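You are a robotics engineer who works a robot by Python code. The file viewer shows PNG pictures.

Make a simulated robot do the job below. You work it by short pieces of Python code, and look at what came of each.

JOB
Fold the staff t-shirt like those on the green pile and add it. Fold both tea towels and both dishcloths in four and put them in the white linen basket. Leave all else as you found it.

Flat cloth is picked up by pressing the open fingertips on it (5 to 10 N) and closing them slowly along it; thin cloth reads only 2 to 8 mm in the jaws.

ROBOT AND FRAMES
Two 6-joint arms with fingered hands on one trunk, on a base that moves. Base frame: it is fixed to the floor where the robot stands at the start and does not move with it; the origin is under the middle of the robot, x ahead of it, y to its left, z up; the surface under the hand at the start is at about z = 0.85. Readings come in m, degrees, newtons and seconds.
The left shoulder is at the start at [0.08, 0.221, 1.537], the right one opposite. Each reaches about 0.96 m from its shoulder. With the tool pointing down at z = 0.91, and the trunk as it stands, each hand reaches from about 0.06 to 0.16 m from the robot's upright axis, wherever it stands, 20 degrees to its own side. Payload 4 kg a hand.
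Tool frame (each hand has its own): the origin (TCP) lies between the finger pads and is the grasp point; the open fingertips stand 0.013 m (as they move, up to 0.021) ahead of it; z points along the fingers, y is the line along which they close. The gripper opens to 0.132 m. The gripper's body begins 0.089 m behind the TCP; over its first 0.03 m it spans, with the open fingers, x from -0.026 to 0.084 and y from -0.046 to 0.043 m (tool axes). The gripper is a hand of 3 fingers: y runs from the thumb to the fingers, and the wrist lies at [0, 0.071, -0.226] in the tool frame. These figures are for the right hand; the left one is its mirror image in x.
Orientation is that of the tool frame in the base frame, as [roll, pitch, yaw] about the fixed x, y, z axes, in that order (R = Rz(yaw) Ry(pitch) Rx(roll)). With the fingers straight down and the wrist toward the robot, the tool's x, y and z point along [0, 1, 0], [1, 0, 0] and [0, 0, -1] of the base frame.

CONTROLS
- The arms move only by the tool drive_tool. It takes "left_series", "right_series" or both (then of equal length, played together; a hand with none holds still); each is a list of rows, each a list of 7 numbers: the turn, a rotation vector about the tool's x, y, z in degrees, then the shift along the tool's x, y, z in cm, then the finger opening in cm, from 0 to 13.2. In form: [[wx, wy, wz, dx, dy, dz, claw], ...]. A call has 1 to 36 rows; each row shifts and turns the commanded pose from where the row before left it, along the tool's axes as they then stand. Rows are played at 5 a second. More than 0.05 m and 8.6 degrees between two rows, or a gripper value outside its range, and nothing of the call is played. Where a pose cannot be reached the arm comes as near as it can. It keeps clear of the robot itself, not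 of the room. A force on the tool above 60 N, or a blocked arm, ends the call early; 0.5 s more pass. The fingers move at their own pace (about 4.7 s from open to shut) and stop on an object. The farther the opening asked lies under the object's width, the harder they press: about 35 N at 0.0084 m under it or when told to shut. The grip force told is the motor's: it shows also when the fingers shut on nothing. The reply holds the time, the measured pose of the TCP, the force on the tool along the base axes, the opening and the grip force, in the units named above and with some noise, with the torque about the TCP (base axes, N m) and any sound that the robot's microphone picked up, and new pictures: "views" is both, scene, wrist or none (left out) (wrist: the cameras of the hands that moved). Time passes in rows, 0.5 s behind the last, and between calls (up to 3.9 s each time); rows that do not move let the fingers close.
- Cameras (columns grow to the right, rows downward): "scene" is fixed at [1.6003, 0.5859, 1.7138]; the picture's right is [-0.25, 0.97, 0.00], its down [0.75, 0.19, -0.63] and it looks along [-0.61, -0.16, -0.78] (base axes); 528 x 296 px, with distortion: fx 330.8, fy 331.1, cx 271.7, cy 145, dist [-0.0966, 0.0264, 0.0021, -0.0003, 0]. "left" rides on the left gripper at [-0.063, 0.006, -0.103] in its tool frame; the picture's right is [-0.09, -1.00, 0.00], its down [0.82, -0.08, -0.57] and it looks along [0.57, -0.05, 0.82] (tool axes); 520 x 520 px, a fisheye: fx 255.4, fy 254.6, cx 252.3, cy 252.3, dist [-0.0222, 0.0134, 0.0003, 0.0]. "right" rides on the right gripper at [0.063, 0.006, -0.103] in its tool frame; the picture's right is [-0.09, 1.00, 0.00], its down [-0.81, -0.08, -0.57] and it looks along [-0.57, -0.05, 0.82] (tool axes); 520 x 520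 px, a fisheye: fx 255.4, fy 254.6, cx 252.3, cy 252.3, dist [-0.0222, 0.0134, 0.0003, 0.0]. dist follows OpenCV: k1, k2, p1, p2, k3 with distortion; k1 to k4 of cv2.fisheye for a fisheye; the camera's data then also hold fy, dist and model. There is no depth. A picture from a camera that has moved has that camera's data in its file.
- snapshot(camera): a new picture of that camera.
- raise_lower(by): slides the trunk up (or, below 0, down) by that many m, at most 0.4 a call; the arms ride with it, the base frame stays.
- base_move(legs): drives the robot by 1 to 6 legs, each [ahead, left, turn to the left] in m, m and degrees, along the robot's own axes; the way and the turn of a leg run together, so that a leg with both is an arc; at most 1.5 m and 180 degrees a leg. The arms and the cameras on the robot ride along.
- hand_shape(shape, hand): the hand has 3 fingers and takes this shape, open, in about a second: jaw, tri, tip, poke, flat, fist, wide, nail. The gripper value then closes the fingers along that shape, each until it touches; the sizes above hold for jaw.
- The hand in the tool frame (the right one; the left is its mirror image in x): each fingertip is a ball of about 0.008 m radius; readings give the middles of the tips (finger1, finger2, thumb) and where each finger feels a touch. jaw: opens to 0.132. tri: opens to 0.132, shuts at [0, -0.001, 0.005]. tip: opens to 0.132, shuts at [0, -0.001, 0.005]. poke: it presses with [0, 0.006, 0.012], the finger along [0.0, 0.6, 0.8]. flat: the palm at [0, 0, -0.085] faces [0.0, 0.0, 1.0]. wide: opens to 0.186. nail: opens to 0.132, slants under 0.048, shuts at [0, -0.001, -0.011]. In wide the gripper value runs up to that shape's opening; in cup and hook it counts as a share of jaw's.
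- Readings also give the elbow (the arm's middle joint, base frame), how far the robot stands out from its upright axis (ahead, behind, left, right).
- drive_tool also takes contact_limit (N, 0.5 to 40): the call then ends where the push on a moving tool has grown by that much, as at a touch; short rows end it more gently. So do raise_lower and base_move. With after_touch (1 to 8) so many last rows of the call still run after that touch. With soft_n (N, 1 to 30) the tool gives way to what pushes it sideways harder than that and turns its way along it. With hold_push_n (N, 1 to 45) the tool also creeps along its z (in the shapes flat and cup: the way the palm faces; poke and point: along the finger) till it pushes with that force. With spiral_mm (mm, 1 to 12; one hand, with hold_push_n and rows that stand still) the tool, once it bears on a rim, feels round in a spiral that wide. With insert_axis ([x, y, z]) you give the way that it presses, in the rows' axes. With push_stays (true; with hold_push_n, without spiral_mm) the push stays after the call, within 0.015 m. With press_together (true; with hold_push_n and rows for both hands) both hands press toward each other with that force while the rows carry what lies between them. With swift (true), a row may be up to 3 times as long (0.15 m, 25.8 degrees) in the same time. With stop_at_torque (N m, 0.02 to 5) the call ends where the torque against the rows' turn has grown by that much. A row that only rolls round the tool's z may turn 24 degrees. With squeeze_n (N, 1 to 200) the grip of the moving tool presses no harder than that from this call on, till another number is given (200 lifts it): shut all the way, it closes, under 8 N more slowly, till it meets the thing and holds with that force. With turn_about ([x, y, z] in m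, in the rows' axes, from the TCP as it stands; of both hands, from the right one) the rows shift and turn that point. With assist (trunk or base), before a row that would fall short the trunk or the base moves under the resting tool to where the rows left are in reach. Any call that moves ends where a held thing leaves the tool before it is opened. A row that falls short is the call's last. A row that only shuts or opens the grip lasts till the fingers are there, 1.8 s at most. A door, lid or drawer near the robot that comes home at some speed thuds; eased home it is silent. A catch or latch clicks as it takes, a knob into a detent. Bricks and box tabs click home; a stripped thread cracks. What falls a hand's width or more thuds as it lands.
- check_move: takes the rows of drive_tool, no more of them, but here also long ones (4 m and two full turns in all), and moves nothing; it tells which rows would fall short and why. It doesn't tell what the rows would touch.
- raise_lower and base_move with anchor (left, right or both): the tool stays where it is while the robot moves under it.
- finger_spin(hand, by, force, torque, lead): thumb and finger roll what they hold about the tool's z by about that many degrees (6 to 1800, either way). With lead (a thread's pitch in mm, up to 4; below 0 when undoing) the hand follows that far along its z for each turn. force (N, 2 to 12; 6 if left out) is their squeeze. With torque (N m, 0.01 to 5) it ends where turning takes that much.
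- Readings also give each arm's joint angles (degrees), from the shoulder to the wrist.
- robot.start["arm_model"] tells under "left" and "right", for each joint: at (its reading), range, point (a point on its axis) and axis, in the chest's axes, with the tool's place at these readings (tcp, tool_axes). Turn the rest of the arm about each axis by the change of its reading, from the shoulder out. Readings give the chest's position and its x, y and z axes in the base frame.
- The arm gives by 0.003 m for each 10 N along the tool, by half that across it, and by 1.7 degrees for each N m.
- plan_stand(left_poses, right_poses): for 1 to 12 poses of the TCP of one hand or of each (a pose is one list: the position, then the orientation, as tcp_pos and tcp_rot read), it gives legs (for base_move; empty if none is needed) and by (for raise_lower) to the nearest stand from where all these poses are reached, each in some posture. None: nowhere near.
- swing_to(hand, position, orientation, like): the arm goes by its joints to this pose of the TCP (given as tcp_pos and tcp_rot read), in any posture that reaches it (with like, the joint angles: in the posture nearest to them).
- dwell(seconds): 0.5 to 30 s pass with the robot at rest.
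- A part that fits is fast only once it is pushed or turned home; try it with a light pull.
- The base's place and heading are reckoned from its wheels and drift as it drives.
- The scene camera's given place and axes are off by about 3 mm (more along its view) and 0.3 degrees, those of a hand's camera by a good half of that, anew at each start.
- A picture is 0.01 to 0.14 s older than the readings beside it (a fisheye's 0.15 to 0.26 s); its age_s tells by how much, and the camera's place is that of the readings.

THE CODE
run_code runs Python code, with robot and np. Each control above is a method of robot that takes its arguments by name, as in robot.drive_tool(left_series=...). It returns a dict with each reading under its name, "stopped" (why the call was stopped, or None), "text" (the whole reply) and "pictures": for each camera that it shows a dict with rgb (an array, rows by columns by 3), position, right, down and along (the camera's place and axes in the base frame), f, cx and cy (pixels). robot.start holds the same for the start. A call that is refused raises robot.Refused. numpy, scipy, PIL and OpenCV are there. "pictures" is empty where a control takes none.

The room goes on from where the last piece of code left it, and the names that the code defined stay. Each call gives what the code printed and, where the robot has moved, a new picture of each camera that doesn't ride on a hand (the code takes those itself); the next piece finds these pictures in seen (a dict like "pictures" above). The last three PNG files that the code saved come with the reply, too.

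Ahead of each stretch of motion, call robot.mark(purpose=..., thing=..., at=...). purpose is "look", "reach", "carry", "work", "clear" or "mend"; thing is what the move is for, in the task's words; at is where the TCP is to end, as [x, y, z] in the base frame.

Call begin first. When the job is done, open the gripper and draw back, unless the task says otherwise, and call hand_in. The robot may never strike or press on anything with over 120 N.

Request:
begin()

```text
The code runs in /workdir/runs/start0.
time_s: 0.0
left_tcp_pos: [0.7285, 0.2204, 1.0059]
left_tcp_rot: [151.4, -0.1, 89.9]
left_contact_force: [0.0, 0.0, 0.0]
left_wrist_torque: [0.0, 0.0, 0.0]
left_grip_width: 0.132
left_finger_force: 0.0
left_shape: jaw
left_fingertips: [[-0.0116, 0.0737, 0.0057], [0.0116, 0.0747, 0.0052], [-0.0002, -0.075, 0.0036]]
left_joint angles: [0.0, 36.7, 0.0, 56.7, -0.1, -104.6, -0.1]
left_elbow: [0.334, 0.221, 1.258]
right_tcp_pos: [0.6329, -0.2528, 0.9581]
right_tcp_rot: [-179.9, 0.0, 90.0]
right_contact_force: [0.0, 0.0, 0.0]
right_wrist_torque: [0.0, 0.0, 0.0]
right_grip_width: 0.132
right_finger_force: 0.2
right_shape: jaw
right_fingertips: [[0.0123, 0.0736, 0.0054], [-0.0127, 0.0746, 0.0053], [-0.0007, -0.0744, 0.0043]]
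right_joint angles: [3.0, 46.2, 0.0, 30.0, -2.1, -116.1, -3.2]
right_elbow: [0.377, -0.236, 1.304]
trunk travel left (down, up): [-0.789, 0.051]
robot x, y, heading: [0.0049, -0.0029, 0.2]
stands out: [0.81, 0.29, 0.29, 0.3]
chest position: [0.0058, -0.0001, 1.5364]
chest axes: [[1.0, 0.0, -0.0038], [0.0, 1.0, 0.0001], [0.0038, -0.0001, 1.0]]
at 0 s; pictures: scene
```

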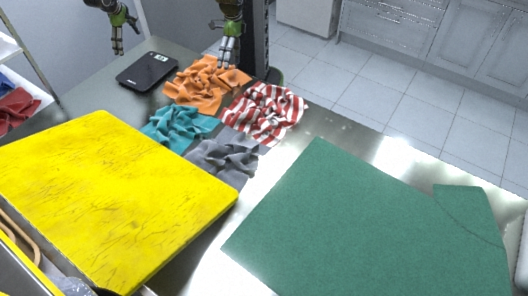

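```python
from PIL import Image
import cv2, json
print(robot.start.keys())
print(robot.start['text'])
for c in ['scene','left','right']:
    r=robot.snapshot(camera=c)
    p=r['pictures'][c]
    print(c,{k:v for k,v in p.items() if k!='rgb'})
    im=Image.fromarray(p['rgb'])
    im=im.resize((im.width*2,im.height*2),Image.LANCZOS) if c!='scene' else im.resize((im.width*3,im.height*3),Image.LANCZOS)
    im.save(f'{c}0.png')
print(robot.start['arm_model'])
```

```text
dict_keys(['stopped', 'text', 'time_s', 'left_tcp_pos', 'left_tcp_rot', 'left_contact_force', 'left_wrist_torque', 'left_grip_width', 'left_finger_force', 'left_shape', 'left_fingertips', 'left_joint angles', 'left_elbow', 'right_tcp_pos', 'right_tcp_rot', 'right_contact_force', 'right_wrist_torque', 'right_grip_width', 'right_finger_force', 'right_shape', 'right_fingertips', 'right_joint angles', 'right_elbow', 'trunk travel left (down, up)', 'robot x, y, heading', 'stands out', 'chest position', 'chest axes', 'pictures', 'arm_model'])
time_s: 0.0
left_tcp_pos: [0.7285, 0.2204, 1.0059]
left_tcp_rot: [151.4, -0.1, 89.9]
left_contact_force: [0.0, 0.0, 0.0]
left_wrist_torque: [0.0, 0.0, 0.0]
left_grip_width: 0.132
left_finger_force: 0.0
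left_shape: jaw
left_fingertips: [[-0.0116, 0.0737, 0.0057], [0.0116, 0.0747, 0.0052], [-0.0002, -0.075, 0.0036]]
left_joint angles: [0.0, 36.7, 0.0, 56.7, -0.1, -104.6, -0.1]
left_elbow: [0.334, 0.221, 1.258]
right_tcp_pos: [0.6329, -0.2528, 0.9581]
right_tcp_rot: [-179.9, 0.0, 90.0]
right_contact_force: [0.0, 0.0, 0.0]
right_wrist_torque: [0.0, 0.0, 0.0]
right_grip_width: 0.132
right_finger_force: 0.2
right_shape: jaw
right_fingertips: [[0.0123, 0.0736, 0.0054], [-0.0127, 0.0746, 0.0053], [-0.0007, -0.0744, 0.0043]]
right_joint angles: [3.0, 46.2, 0.0, 30.0, -2.1, -116.1, -3.2]
right_elbow: [0.377, -0.236, 1.304]
trunk travel left (down, up): [-0.789, 0.051]
robot x, y, heading: [0.0049, -0.0029, 0.2]
stands out: [0.81, 0.29, 0.29, 0.3]
chest position: [0.0058, -0.0001, 1.5364]
chest axes: [[1.0, 0.0, -0.0038], [0.0, 1.0, 0.0001], [0.0038, -0.0001, 1.0]]
scene {'position': array([1.6003, 0.5859, 1.7138]), 'right': array([-0.2488,  0.9685,  0.    ]), 'down': array([ 0.7526,  0.1934, -0.6294]), 'along': array([-0.6096, -0.1566, -0.7771]), 'f': 330.8, 'cx': 271.7, 'cy': 145.0, 'fy': 331.1, 'dist': array([-0.0966,  0.0264,  0.0021, -0.0003,  0.    ]), 'model': 'radial', 'age_s': 0.087}
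left {'position': array([0.6845, 0.1568, 1.0988]), 'right': array([-0.8747, -0.0914, -0.4761]), 'down': array([-0.3408,  0.8144,  0.4698]), 'along': array([ 0.3448,  0.5731, -0.7435]), 'f': 255.4, 'cx': 252.3, 'cy': 252.3, 'fy': 254.6, 'dist': array([-0.0222,  0.0134,  0.0003,  0.    ]), 'model': 'fisheye', 'age_s': 0.224}
right {'position': array([ 0.6375, -0.1899,  1.0601]), 'right': array([ 0.9958, -0.0918, -0.002 ]), 'down': array([-0.0739, -0.8148,  0.575 ]), 'along': array([-0.0544, -0.5725, -0.8181]), 'f': 255.4, 'cx': 252.3, 'cy': 252.3, 'fy': 254.6, 'dist': array([-0.0222,  0.0134,  0.0003,  0.    ]), 'model': 'fisheye', 'age_s': 0.194}
{'left': {'at': [-0.05, 36.65, 0.0, 56.71, -0.07, -104.55, -0.05], 'range': [[-107.0, 107.0], [-66.0, 124.0], [0.0, 0.0], [2.0, 147.0], [-164.0, 164.0], [-115.0, 115.0], [-172.0, 172.0]], 'point': [[0.0738, 0.221, 0.104], [0.0742, 0.221, 0.0004], [0.1417, 0.2209, -0.0896], [0.3296, 0.2207, -0.2768], [0.4412, 0.2206, -0.3079], [0.6733, 0.2205, -0.2933], [0.66, 0.2205, -0.362]], 'axis': [[-0.0038, 0.0001, 1.0], [-0.0008, -1.0, 0.0001], [0.0, 0.0, 0.0], [-0.0008, -1.0, 0.0001], [-0.998, 0.0008, -0.0625], [-0.0007, -1.0, -0.0011], [0.1903, -0.0013, 0.9817]], 'slides': [False, False, False, False, False, False, False], 'tcp': [0.7209, 0.2206, -0.5249], 'tool_axes': [[0.0017, 1.0, 0.001], [0.8744, -0.0019, 0.4852], [0.4852, 0.0, -0.8744]]}, 'right': {'at': [2.96, 46.23, 0.0, 30.04, -2.09, -116.07, -3.22], 'range': [[-107.0, 107.0], [-66.0, 124.0], [0.0, 0.0], [2.0, 147.0], [-164.0, 164.0], [-115.0, 115.0], [-172.0, 172.0]], 'point': [[0.0738, -0.2207, 0.1041], [0.0742, -0.2207, 0.0004], [0.1556, -0.2249, -0.0771], [0.3717, -0.236, -0.2305], [0.4691, -0.2411, -0.2929], [0.695, -0.2527, -0.3473], [0.6503, -0.2527, -0.4012]], 'axis': [[0.0038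, -0.0001, -1.0], [-0.0516, -0.9987, -0.0001], [0.0, 0.0, 0.0], [-0.0516, -0.9987, -0.0001], [0.971, -0.0502, -0.2338], [-0.043, -0.9984, 0.0354], [-0.638, 0.0002, -0.7701]], 'slides': [False, False, False, False, False, False, False], 'tcp': [0.6257, -0.2527, -0.5734], 'tool_axes': [[-0.0002, 1.0, 0.0004], [1.0, 0.0002, 0.0063], [0.0063, 0.0004, -1.0]]}}
at 0 s; pictures: scene0.png, left0.png, right0.png
```

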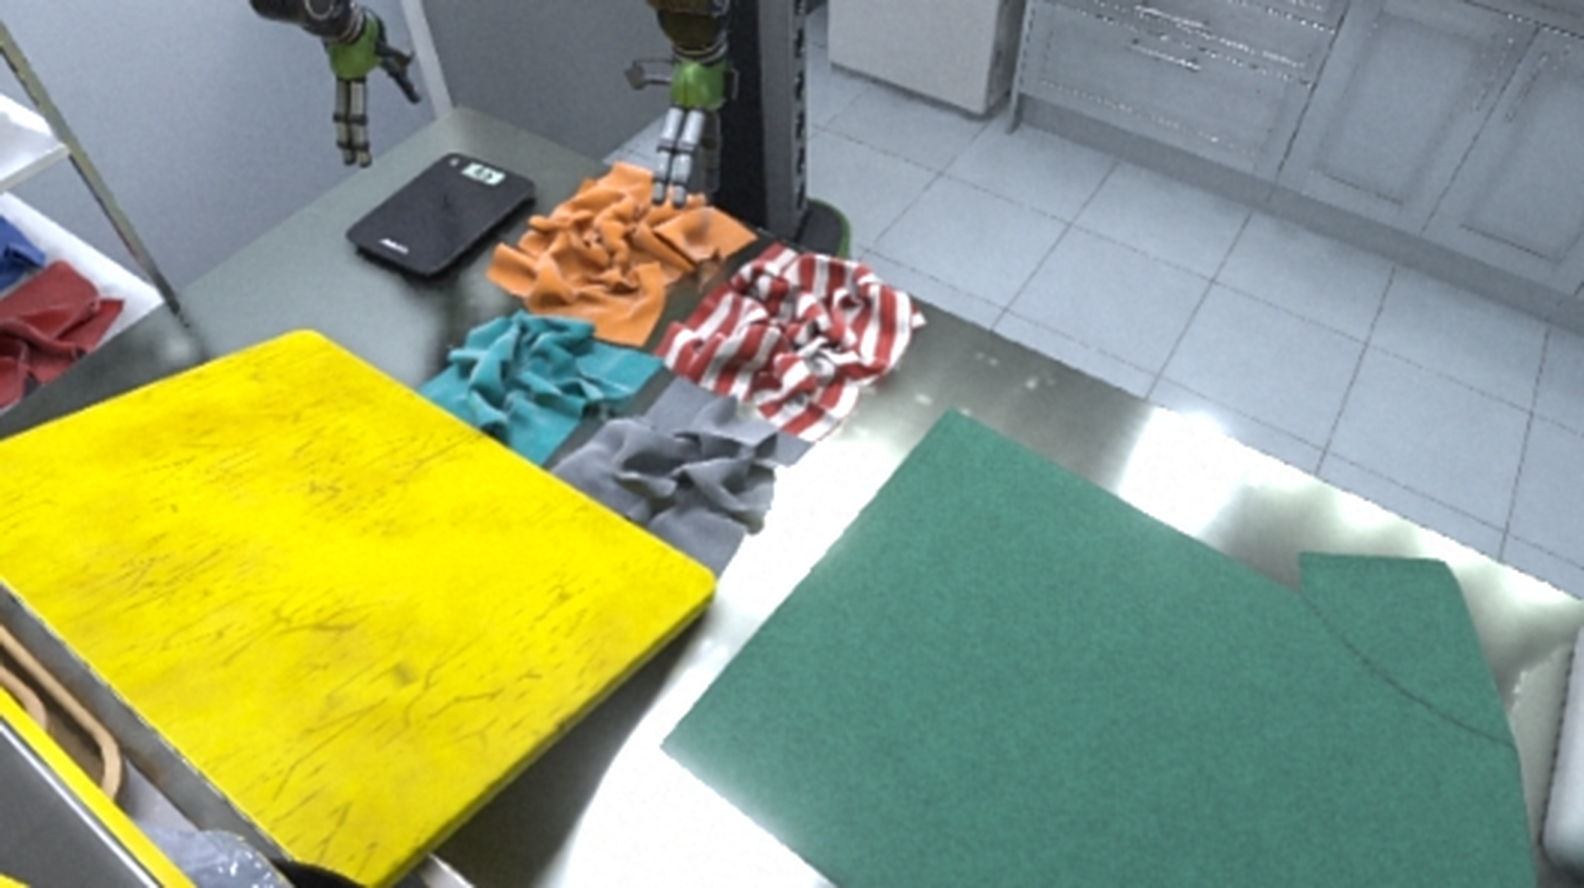

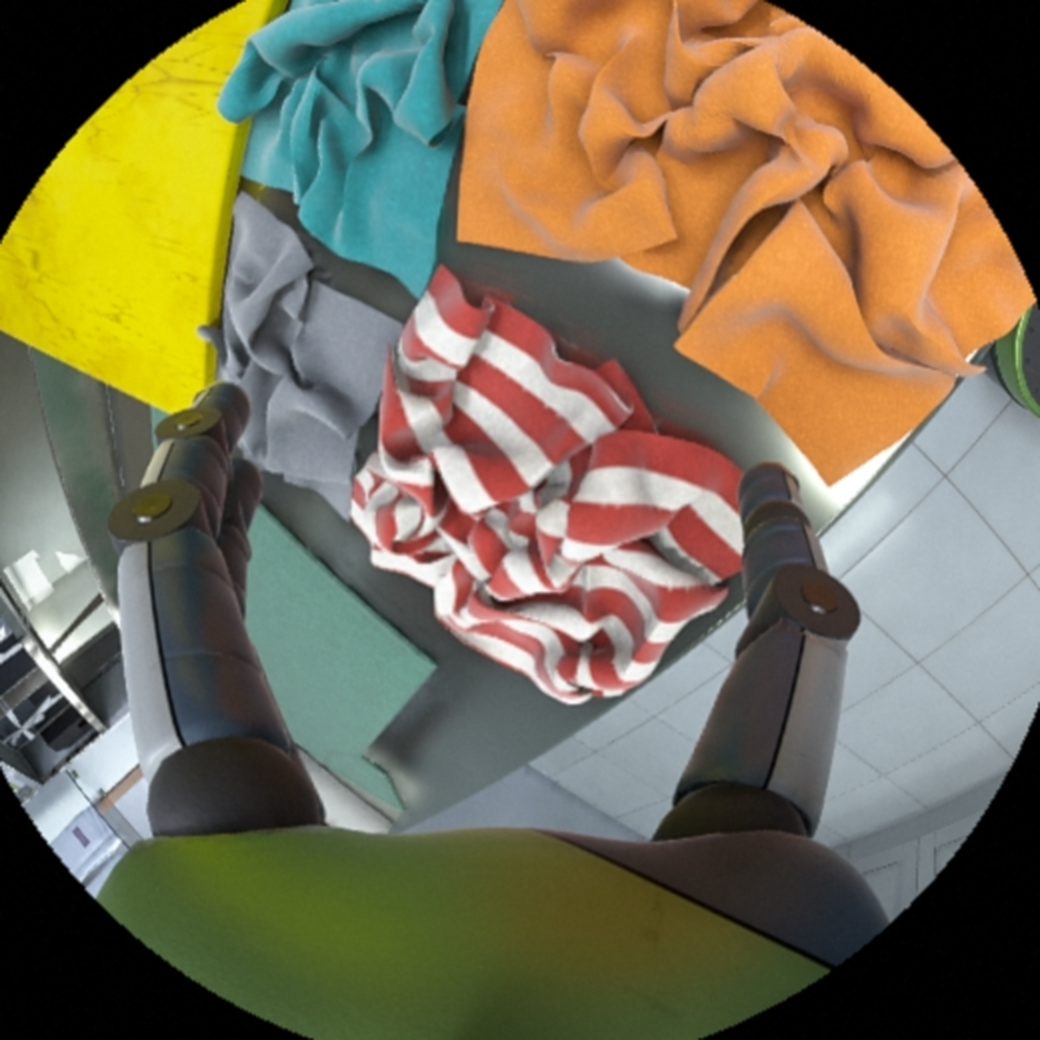

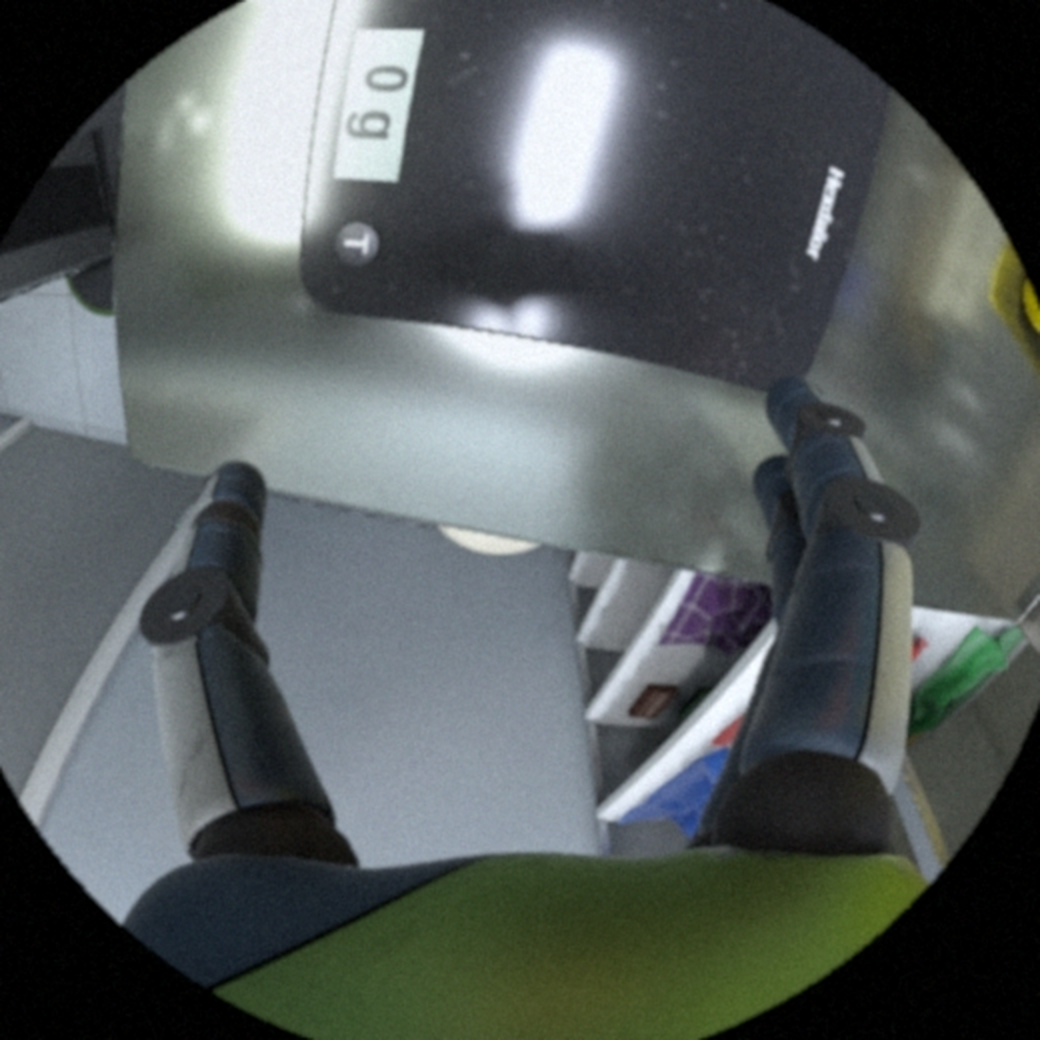

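```python
from scipy.spatial.transform import Rotation as Rot
from PIL import ImageDraw
def proj(p,P):
    P=np.asarray(P,float); sh=P.shape[:-1]
    d=P.reshape(-1,3)-p['position']
    x=d@p['right']; y=d@p['down']; z=d@p['along']
    k=p['dist']
    if p['model']=='fisheye':
        r=np.hypot(x,y); th=np.arctan2(r,z)
        td=th*(1+k[0]*th**2+k[1]*th**4+k[2]*th**6+k[3]*th**8)
        s=td/np.maximum(r,1e-9)
        u=p['f']*x*s+p['cx']; v=p['fy']*y*s+p['cy']
        bad=th>1.25
    else:
        zz=np.maximum(z,1e-6); a=x/zz; b=y/zz; r2=a*a+b*b
        rad=1+k[0]*r2+k[1]*r2**2+k[4]*r2**3
        u=p['f']*(a*rad+2*k[2]*a*b+k[3]*(r2+2*a*a))+p['cx']
        v=p['fy']*(b*rad+k[2]*(r2+2*b*b)+2*k[3]*a*b)+p['cy']
        bad=(z<=0)|(r2>2)
    u=np.where(bad,-1e4,u); v=np.where(bad,-1e4,v)
    return np.stack([u,v],-1).reshape(sh+(2,))
def ray(p,u,v):
    K=np.array([[p['f'],0,p['cx']],[0,p['fy'],p['cy']],[0,0,1.]])
    if p['model']=='fisheye':
        xd=(u-p['cx'])/p['f']; yd=(v-p['cy'])/p['fy']; td=np.hypot(xd,yd); k=p['dist']; th=td
        for _ in range(20): th=td/(1+k[0]*th**2+k[1]*th**4+k[2]*th**6+k[3]*th**8)
        s=np.sin(th)/max(td,1e-9); c=np.array([xd*s,yd*s,np.cos(th)])
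    else:
        q=cv2.undistortPoints(np.array([[[u,v]]],float),K,np.array(p['dist']))[0,0]; c=np.array([q[0],q[1],1])
    d=c[0]*p['right']+c[1]*p['down']+c[2]*p['along']
    return d/np.linalg.norm(d)
def hit(p,u,v,z=0.85):
    d=ray(p,u,v); t=(z-p['position'][2])/d[2]
    return p['position']+t*d
def tri(obs):
    A=np.zeros((3,3)); b=np.zeros(3)
    for p,u,v in obs:
        d=ray(p,u,v); M=np.eye(3)-np.outer(d,d); A+=M; b+=M@p['position']
    X=np.linalg.solve(A,b)
    return X,[np.round(proj(p,X)-[u,v],1) for p,u,v in obs]
def ortho(p,x0,x1,y0,y1,z=0.85,res=0.001,name=None,grid=0.1,pts=None,gain=1.0):
    # picture: up = +x, left = +y
    xs=np.arange(x1,x0,-res); ys=np.arange(y1,y0,-res)
    X,Y=np.meshgrid(xs,ys,indexing='ij')
    uv=proj(p,np.stack([X,Y,np.full_like(X,z)],-1)).astype(np.float32)
    im=cv2.remap(p['rgb'],uv[...,0],uv[...,1],cv2.INTER_CUBIC)
    if gain!=1: im=np.clip(im.astype(float)*gain,0,255).astype(np.uint8)
    raw=im.copy()
    I=Image.fromarray(im); D=ImageDraw.Draw(I,'RGBA')
    if grid:
        for x in np.arange(np.ceil(x0/grid)*grid,x1,grid):
            r=(x1-x)/res; D.line([(0,r),(I.width,r)],fill=(255,0,255,90)); D.text((2,r),f'{x:.2f}',fill=(255,0,255,255))
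        for y in np.arange(np.ceil(y0/grid)*grid,y1,grid):
            c=(y1-y)/res; D.line([(c,0),(c,I.height)],fill=(255,0,255,90)); D.text((c+2,2),f'{y:.2f}',fill=(255,0,255,255))
    if pts is not None:
        for q in pts:
            c=(y1-q[1])/res; r=(x1-q[0])/res; D.ellipse([c-4,r-4,c+4,r+4],outline=(0,0,255,255),width=2)
    if name: I.save(name)
    return raw
S0=robot.snapshot(camera='scene')['pictures']['scene']
L0=robot.snapshot(camera='left')['pictures']['left']
R0=robot.snapshot(camera='right')['pictures']['right']
ortho(S0,0.3,1.6,-0.7,1.4,res=0.0014,name='o_scene.png')
ortho(L0,0.3,1.4,-0.3,1.4,res=0.0014,name='o_left.png');
```

```text
at 0 s; pictures: o_scene.png, o_left.png
```

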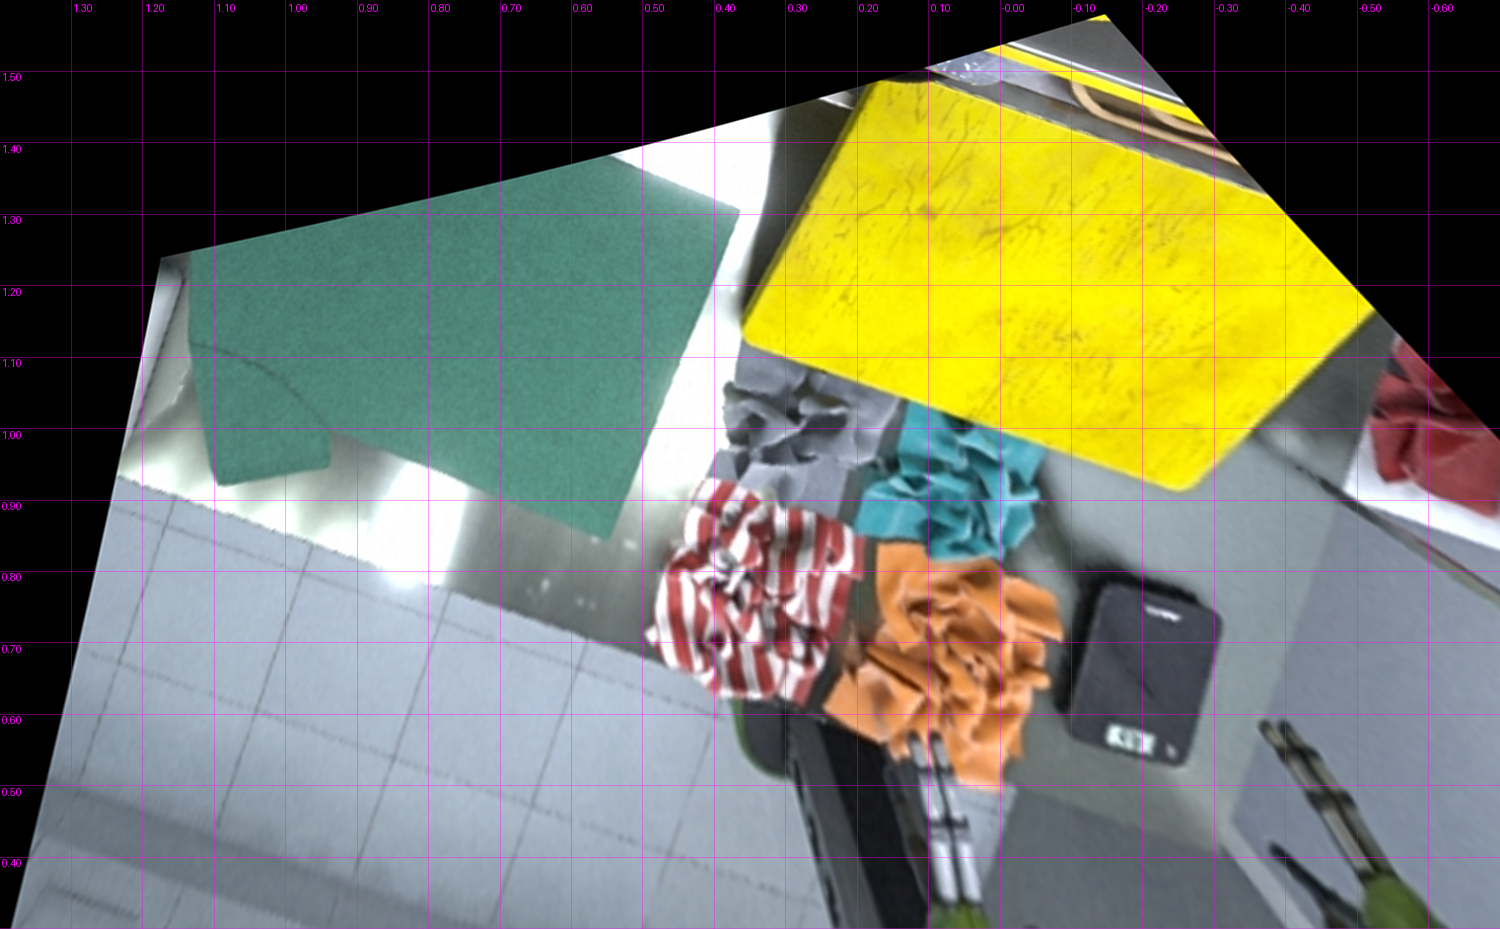

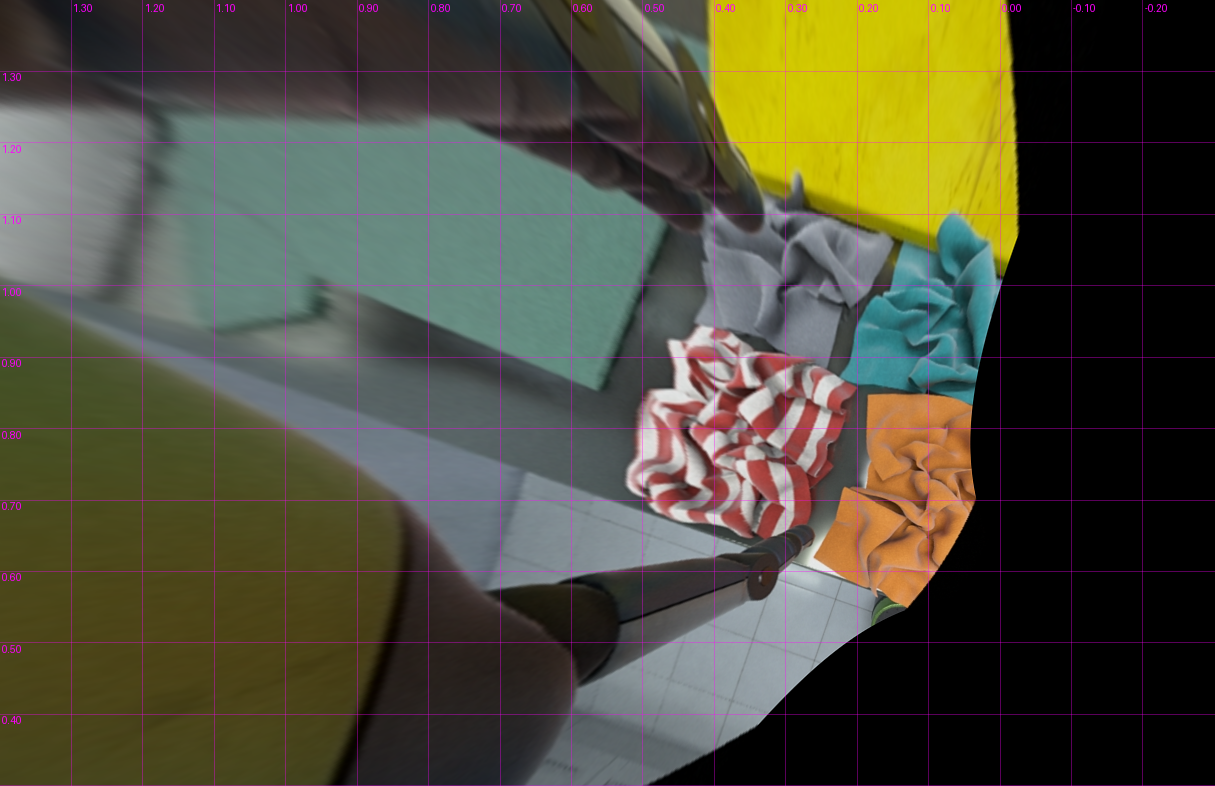

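```python
print(tri([(L0,457/2,240/2),(S0,645/3,345/3)]))
print(tri([(L0,830/2,486/2),(S0,758/3,237/3)]))
print(tri([(L0,436/2,665/2),(S0,951/3,408/3)]))
print(tri([(L0,418/2,297/2),(S0,663/3,360/3)]))
def pinhole(p,dirv,fov=60,size=900,name=None,up=(0,0,1),gain=1):
    a=np.array(dirv,float); a/=np.linalg.norm(a)
    r=np.cross(a,up); r/=np.linalg.norm(r); d=np.cross(a,r)
    f=size/2/np.tan(np.radians(fov/2))
    U,V=np.meshgrid(np.arange(size)-size/2,np.arange(size)-size/2)
    P=p['position']+(a*f+U[...,None]*r+V[...,None]*d)/f
    uv=proj(p,P).astype(np.float32)
    im=cv2.remap(p['rgb'],uv[...,0],uv[...,1],cv2.INTER_CUBIC)
    im=np.clip(im*float(gain),0,255).astype(np.uint8)
    if name: Image.fromarray(im).save(name)
    return dict(rgb=im,position=p['position'],right=r,down=d,along=a,f=f,fy=f,cx=size/2,cy=size/2,dist=np.zeros(5),model='radial')
v1=pinhole(L0,[0.55,0.8,-0.1],fov=70,name='a.png')
v2=pinhole(R0,[0.4,-0.8,-0.3],fov=80,name='b.png')
```

```text
(array([0.84371334, 0.18266653, 0.85726208]), [array([-0.7, -2. ]), array([0.7, 0. ])])
(array([0.62209088, 0.2565777 , 0.86055383]), [array([-0.1, -0.3]), array([ 0.1, -0. ])])
(array([0.84991704, 0.55340419, 0.85582213]), [array([-0. , -0.2]), array([ 0.1, -0.1])])
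(array([0.86542144, 0.21650627, 0.86263689]), [array([-1.2, -3.5]), array([ 1.3, -0.1])])
at 0 s; pictures: a.png, b.png
```

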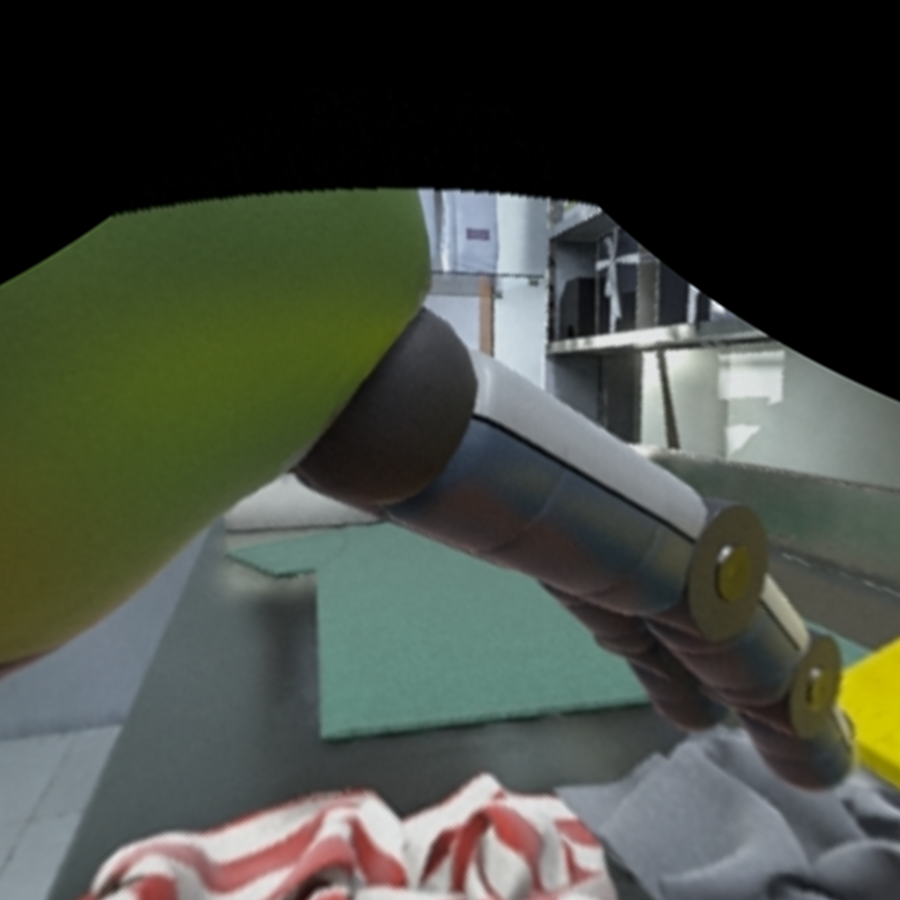

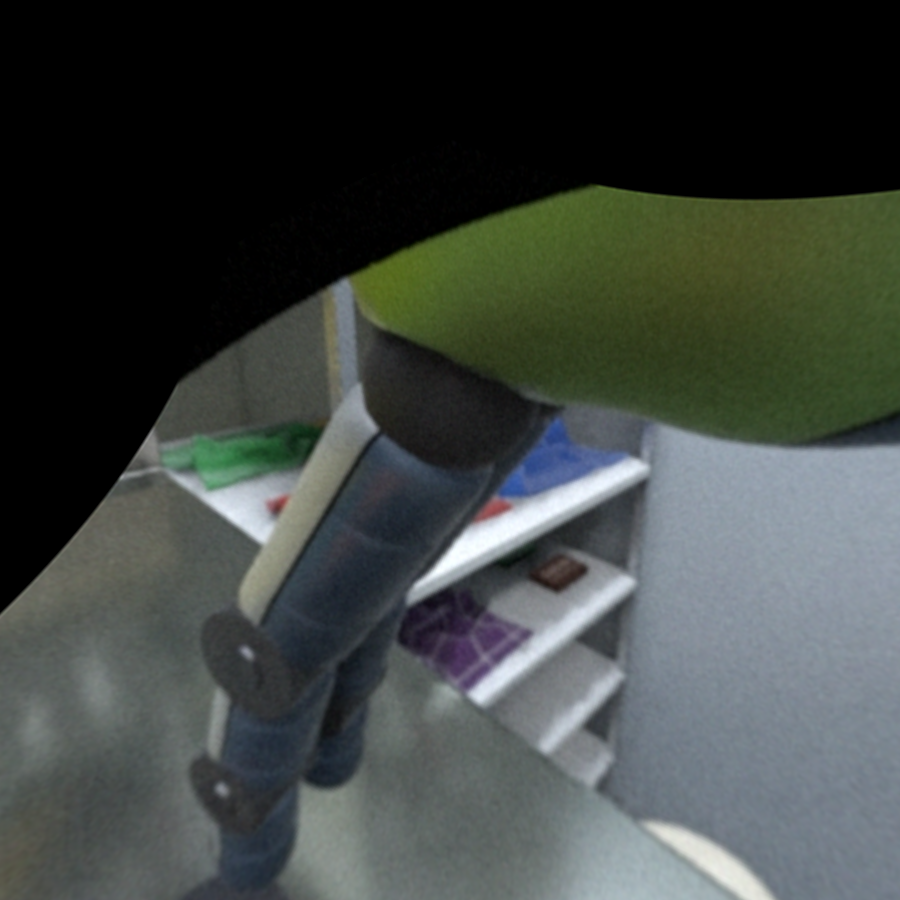

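```python
import time
from scipy.spatial.transform import Slerp
from scipy.optimize import least_squares
AM=robot.start['arm_model']
ST={'r':robot.start}
def upd(r):
    if 'left_tcp_pos' in r: ST['r']=r
    return r
def pose(h,r=None):
    r=r or ST['r']
    return np.array(r[h+'_tcp_pos'],float),Rot.from_euler('xyz',r[h+'_tcp_rot'],degrees=True)
def fk(h,q,full=False):
    m=AM[h]; R=np.eye(3); t=np.zeros(3); pts=[]
    for i in range(7):
        a=np.array(m['axis'][i]); pt=np.array(m['point'][i]); pts.append(R@pt+t)
        if not a.any(): continue
        Ri=Rot.from_rotvec(a/np.linalg.norm(a)*np.radians(q[i]-m['at'][i])).as_matrix()
        t=t+R@(pt-Ri@pt); R=R@Ri
    out=(R@np.array(m['tcp'])+t, R@np.array(m['tool_axes']).T)
    return out+(pts,) if full else out
def chest(r=None):
    r=r or ST['r']; return np.array(r['chest position']),np.array(r['chest axes']).T
IDX=[0,1,3,4,5,6]
def ik(h,p,R,q0,ch=None):
    c,A=ch or chest()
    pc=A.T@(np.array(p)-c); Rc=A.T@R.as_matrix()
    rg=np.array(AM[h]['range'])[IDX]
    def f(x):
        q=np.zeros(7); q[IDX]=x; a,B=fk(h,q)
        return np.r_[(a-pc),0.2*Rot.from_matrix(B@Rc.T).as_rotvec()]
    x0=np.clip(np.array(q0,float)[IDX],rg[:,0]+.01,rg[:,1]-.01)
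    s=least_squares(f,x0,bounds=(rg[:,0],rg[:,1]),x_scale=57,xtol=1e-6,ftol=1e-8,max_nfev=60)
    q=np.zeros(7); q[IDX]=s.x
    return q,np.linalg.norm(s.fun)
# table frame: u away from the robot, v to the left along the table
TH=np.radians(-19.0)
EU=np.array([np.cos(TH),np.sin(TH),0]); EV=np.array([-np.sin(TH),np.cos(TH),0]); EZ=np.array([0,0,1.])
def W(u,v,z): return u*EU+v*EV+z*EZ
def T(p): p=np.asarray(p,float); return np.array([p@EU,p@EV,p[2]])
def ori(yaw=0,tilt=0,lean=0,side=0):
    # fingers down; tool y (thumb->fingers) at 'yaw' from +u; tilt: about tool x (tips toward +y); lean: tips toward +u ; side: tips toward +v
    R0=Rot.from_matrix(np.array([[0,1,0],[1,0,0],[0,0,-1.]]).T)
    R=Rot.from_euler('z',np.degrees(TH)+yaw,degrees=True)*R0*Rot.from_euler('x',-tilt,degrees=True)
    return Rot.from_rotvec(EU*np.radians(side))*Rot.from_rotvec(-EV*np.radians(lean))*R
def orthoT(p,u0,u1,v0,v1,z=0.855,res=0.001,name=None,grid=0.1,pts=None,gain=1.0,lines=None):
    us=np.arange(u1,u0,-res); vs=np.arange(v1,v0,-res)
    U,V=np.meshgrid(us,vs,indexing='ij')
    P=U[...,None]*EU+V[...,None]*EV+z*EZ
    uv=proj(p,P).astype(np.float32)
    im=cv2.remap(p['rgb'],uv[...,0],uv[...,1],cv2.INTER_CUBIC)
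    if gain!=1: im=np.clip(im.astype(float)*gain,0,255).astype(np.uint8)
    I=Image.fromarray(im.copy()); D=ImageDraw.Draw(I,'RGBA')
    if grid:
        for x in np.arange(np.ceil(u0/grid)*grid,u1,grid):
            r=(u1-x)/res; D.line([(0,r),(I.width,r)],fill=(255,0,255,70)); D.text((2,r),f'{x:.2f}',fill=(255,0,255,255),font_size=15)
        for y in np.arange(np.ceil(v0/grid)*grid,v1,grid):
            c=(v1-y)/res; D.line([(c,0),(c,I.height)],fill=(255,0,255,70)); D.text((c+2,2),f'{y:.2f}',fill=(255,0,255,255),font_size=15)
    if pts is not None:
        for q in pts:
            c=(v1-q[1])/res; r=(u1-q[0])/res; D.ellipse([c-4,r-4,c+4,r+4],outline=(0,0,255,255),width=2)
    if lines is not None:
        for l in lines: D.line([((v1-q[1])/res,(u1-q[0])/res) for q in l],fill=(255,0,0,255),width=1)
    if name: I.save(name)
    return im
def snap(c,name=None,s=2):
    p=robot.snapshot(camera=c)['pictures'][c]
    if name:
        im=Image.fromarray(p['rgb']); k=3 if c=='scene' else s
        im.resize((im.width*k,im.height*k),Image.LANCZOS).save(name)
    return p
def show(r=None):
    r=r or ST['r']
    print('t',r['time_s'],'stopped:',r['stopped'],'base',r['robot x, y, heading'],'T',np.round(T(list(r['robot x, y, heading'][:2])+[0])[:2],3),'chest z',r['chest position'][2])
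    for h in ['left','right']:
        p,R=pose(h,r)
        print(' ',h,np.round(T(p),4),r[h+'_tcp_rot'],'F',r[h+'_contact_force'],'w',r[h+'_grip_width'],'f',r[h+'_finger_force'],'q',r[h+'_joint angles'])
    ex=[l for l in r['text'].split('\n') if not any(l.startswith(k) for k in robot.start.keys())]
    if ex: print('  ',ex)
print(ori(0,28.6).as_euler('xyz',degrees=True))
for h in ['left','right']:
    p,R=pose(h); print(ik(h,p,R,[0,30,0,50,0,-90,0]),ST['r'][h+'_joint angles'])
orthoT(S0,0.3,1.5,-0.4,1.7,res=0.0014,name='a.png');
```

```text
[ 1.51400000e+02 -1.27222187e-14  7.10000000e+01]
(array([-7.92852277e-02,  3.77128890e+01,  0.00000000e+00,  5.43977200e+01,
       -1.04462740e-01, -1.03508510e+02, -2.34782181e-02]), np.float64(1.3629406453724404e-08)) [0.0, 36.7, 0.0, 56.7, -0.1, -104.6, -0.1]
(array([   2.93469387,   49.40003198,    0.        ,   23.35741925,
         -2.04521292, -112.80270053,   -3.03933938]), np.float64(4.890141711635922e-11)) [3.0, 46.2, 0.0, 30.0, -2.1, -116.1, -3.2]
at 0 s; pictures: a.png
```

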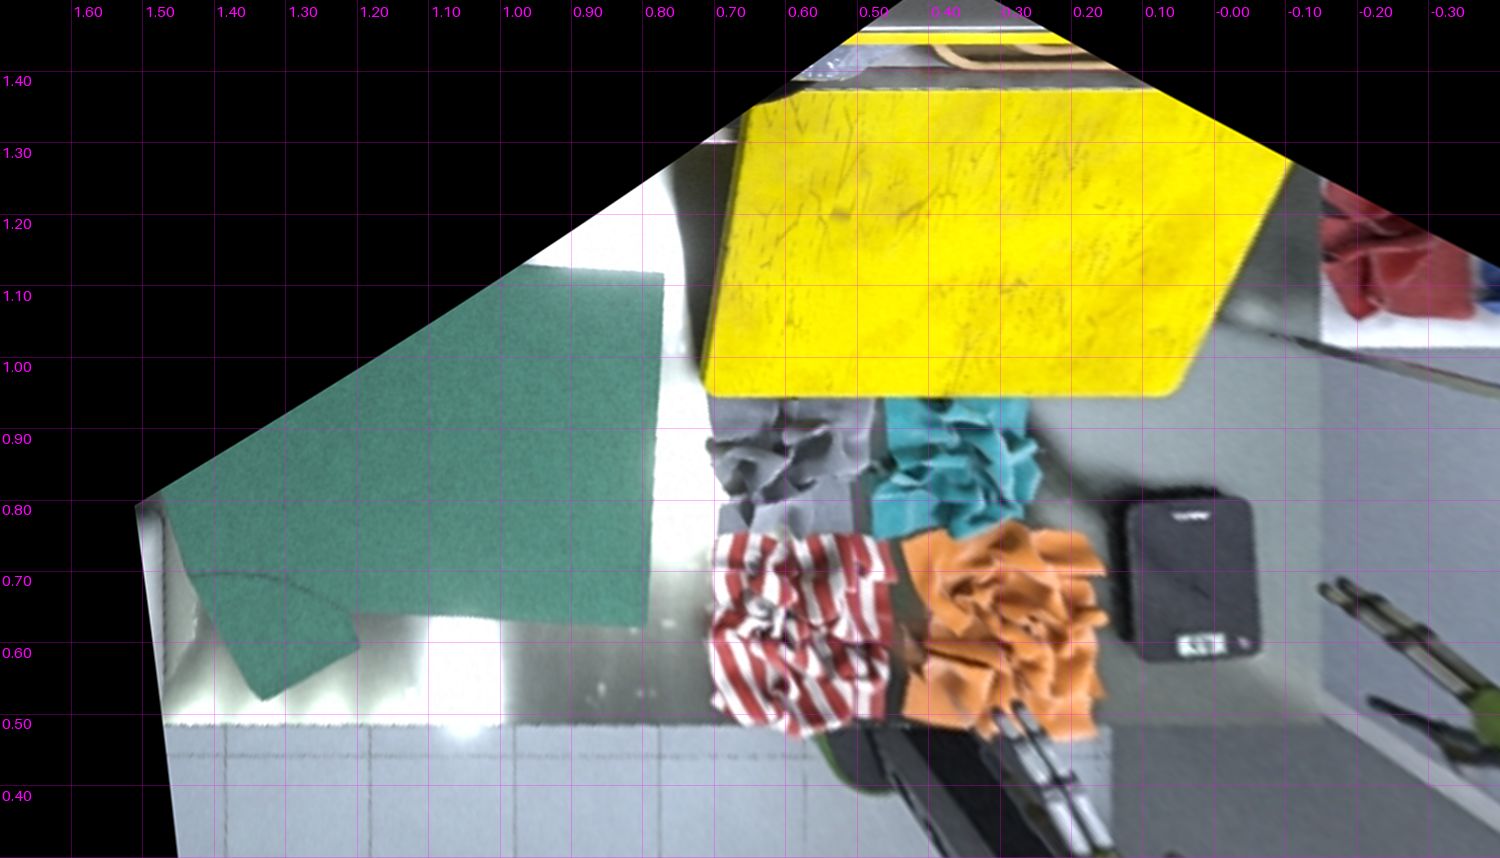

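```python
def rows_from(p0,R0,P,Rs,C):
    rows=[];p=np.array(p0,float);R=R0
    for q,Q,c in zip(P,Rs,C):
        rows.append([float(x) for x in np.r_[(R.inv()*Q).as_rotvec(degrees=True),R.inv().apply(np.array(q)-p)*100,c]])
        p=np.array(q);R=Q
    return rows
CL={'left':13.2,'right':13.2}
def path(wps,v=0.2,w=40,smooth=True,ease=True,start=None):
    """wps: {hand:[(pos,R,claw),...]} equal lengths, world frame. returns per hand sampled poses at 5 Hz"""
    hs=list(wps); K={}
    for h in hs:
        p,R=(start or {}).get(h) or pose(h); L=[(p,R,CL[h])]
        for q in wps[h]:
            q=list(q)+[None]*(3-len(q))
            L.append((np.array(q[0],float) if q[0] is not None else L[-1][0],q[1] if q[1] is not None else L[-1][1],q[2] if q[2] is not None else L[-1][2]))
        K[h]=L
    n=len(K[hs[0]]); dt=[]
    vs=np.broadcast_to(v,n-1)
    for i in range(n-1):
        dt.append(max(max(np.linalg.norm(K[h][i+1][0]-K[h][i][0])/vs[i],np.degrees((K[h][i][1].inv()*K[h][i+1][1]).magnitude())/w,1e-3) for h in hs))
    ts=np.r_[0,np.cumsum(dt)]; Tt=ts[-1]
    N=max(1,int(np.ceil(Tt/0.2-1e-6)))
    if ease and N>=3:
        N+=1; wt=np.ones(N); wt[0]=wt[-1]=0.5
    else: wt=np.ones(N)
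    s=np.cumsum(wt)/wt.sum()*Tt; s[-1]=Tt
    out={}
    for h in hs:
        PP=np.array([k[0] for k in K[h]])
        if smooth and n>2:
            from scipy.interpolate import PchipInterpolator
            P=np.array([W(*x) for x in PchipInterpolator(ts,np.array([T(x) for x in PP]))(s)])
        else: P=np.stack([np.interp(s,ts,PP[:,j]) for j in range(3)],1)
        Rs=Slerp(ts,Rot.concatenate([k[1] for k in K[h]]))(s)
        C=np.interp(s,ts,[k[2] for k in K[h]])
        out[h]=(K[h][0][0],K[h][0][1],P,Rs,C)
    return out
def mkrows(wps,v=0.2,w=38,**k):
    for it in range(12):
        o=path(wps,v=np.array(v)*0.93**it,w=w*0.93**it,**k)
        rows={h:rows_from(*o[h]) for h in o}
        if all(np.linalg.norm(r[:3])<8.55 and np.linalg.norm(r[3:6])<4.97 for h in rows for r in rows[h]): return rows,o
    raise Exception('rows too long')
def simq(o,q0=None,ch=None,verbose=True):
    res={}
    for h in o:
        q=(q0 or {}).get(h,ST['r'][h+'_joint angles']); worst=0; Q=[]
        for p,R in zip(o[h][2],o[h][3]):
            q,e=ik(h,p,R,q,ch); worst=max(worst,e); Q.append(q)
        Q=np.array(Q); res[h]=Q
        if verbose: print(h,'n',len(Q),'worst',round(worst,4),'qend',np.round(q),'min',np.round(Q.min(0)),'max',np.round(Q.max(0)))
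    return res
def play(rows,**k):
    n=len(next(iter(rows.values()))); r=None
    for i in range(0,n,36):
        r=upd(robot.drive_tool(**{h+'_series':rows[h][i:i+36] for h in rows},**k))
        for h in rows: CL[h]=rows[h][i:i+36][-1][6]
        if r['stopped']: break
    return r
def chk(rows):
    r=robot.check_move(**{h+'_series':rows[h][:36] for h in rows}); print(r['text']); return r
def go(wps,v=0.2,w=38,dry=False,smooth=True,ease=True,**k):
    rows,o=mkrows(wps,v=v,w=w,smooth=smooth,ease=ease)
    if dry: simq(o); return chk(rows)
    r=play(rows,**k); show(r); return r
def mark(purpose,thing,at): robot.mark(purpose=purpose,thing=thing,at=[float(x) for x in at])
def base_to(u,v,hd=-19.0,**k):
    x,y,h=ST['r']['robot x, y, heading']; d=W(u,v,0)[:2]-[x,y]; dh=np.radians(hd-h); a=np.radians(h)+dh/2
    b=np.array([[np.cos(a),np.sin(a)],[-np.sin(a),np.cos(a)]])@d/np.sinc(dh/2/np.pi)
    r=upd(robot.base_move(legs=[[float(b[0]),float(b[1]),float(np.degrees(dh))]],**k)); show(r); return r
RL=Rot.from_euler('x',15,degrees=True)*ori(19,38)
RR=ori(19,35)
wp={'left':[([0.62,0.27,1.27],RL)],'right':[([0.60,-0.22,1.20],RR)]}
go(wp,dry=True)
mark('look','green pile and white linen basket',[0.62,0.27,1.27])
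go(wp)
L1=snap('left','a.png'); R1=snap('right','b.png')
```

```text
left n 9 worst 0.0824 qend [  -1.   15.    0.  121.  -22. -115.  -14.] min [  -1.   15.    0.   61.  -22. -115.  -14.] max [  -0.   36.    0.  121.   -1. -107.   -0.]
right n 9 worst 0.1729 qend [  -0.   77.    0.    2.    0. -115.    0.] min [  -0.   49.    0.    2.   -2. -115.   -3.] max [   3.   77.    0.   27.    0. -111.    0.]
left hand would fall short: row 3, 4, 5, 6, 7, 8, 9 (row 3: joint 5 at its end (1 is at the shoulder); short by 0.026 m and 1.0 degrees; no clear posture reaches the last pose from here; it does with the base 0.0 m ahead and -0.45 to the left; it does with the tool turned by [0.0, -29.0, -8.0] degrees about the base axes; with assist the robot looks for a place from which the rows are in reach)
right hand would fall short: row 1, 2, 3, 4, 5, 6, 7, 8, 9 (row 1: joint 5 at its end (1 is at the shoulder); short by 0.015 m and 2.0 degrees; no clear posture reaches the last pose from here; it does with the tool turned by [0.0, -30.0, 0.0] degrees about the base axes; with assist the robot looks for a place from which the rows are in reach)
left fingertips at the last pose, as now bent (base frame): [[0.68, 0.248, 1.308], [0.68, 0.271, 1.314], [0.562, 0.283, 1.223]]
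right fingertips at the last pose, as now bent (base frame): [[0.66, -0.208, 1.24], [0.66, -0.232, 1.24], [0.538, -0.22, 1.155]]
t 1.5 stopped: None base [0.0049, -0.0029, 0.2] T [ 0.006 -0.001] chest z 1.5364
  left [0.6081 0.446  1.0232] [150.7, -0.8, 89.8] F [-0.1, 0.3, 0.0] w 0.132 f 0.2 q [0.0, 34.4, 0.0, 63.4, -0.8, -108.3, -0.2]
  right [ 0.6808 -0.0326  0.9584] [-179.9, 0.0, 90.0] F [-0.9, -0.2, 0.0] w 0.132 f 0.2 q [2.9, 46.6, 0.0, 29.4, -2.1, -115.9, -3.2]
   ['right hand out of reach, approached as far as the arm can: row 1 (row 1: joint 5 at its end (1 is at the shoulder); short by 0.015 m and 2.0 degrees)', "left joints allow a turn about the tool's z of: [170.0, -170.0]", "right joints allow a turn about the tool's z of: [170.0, -170.0]"]
at 1 s; pictures: scene, a.png, b.png
```

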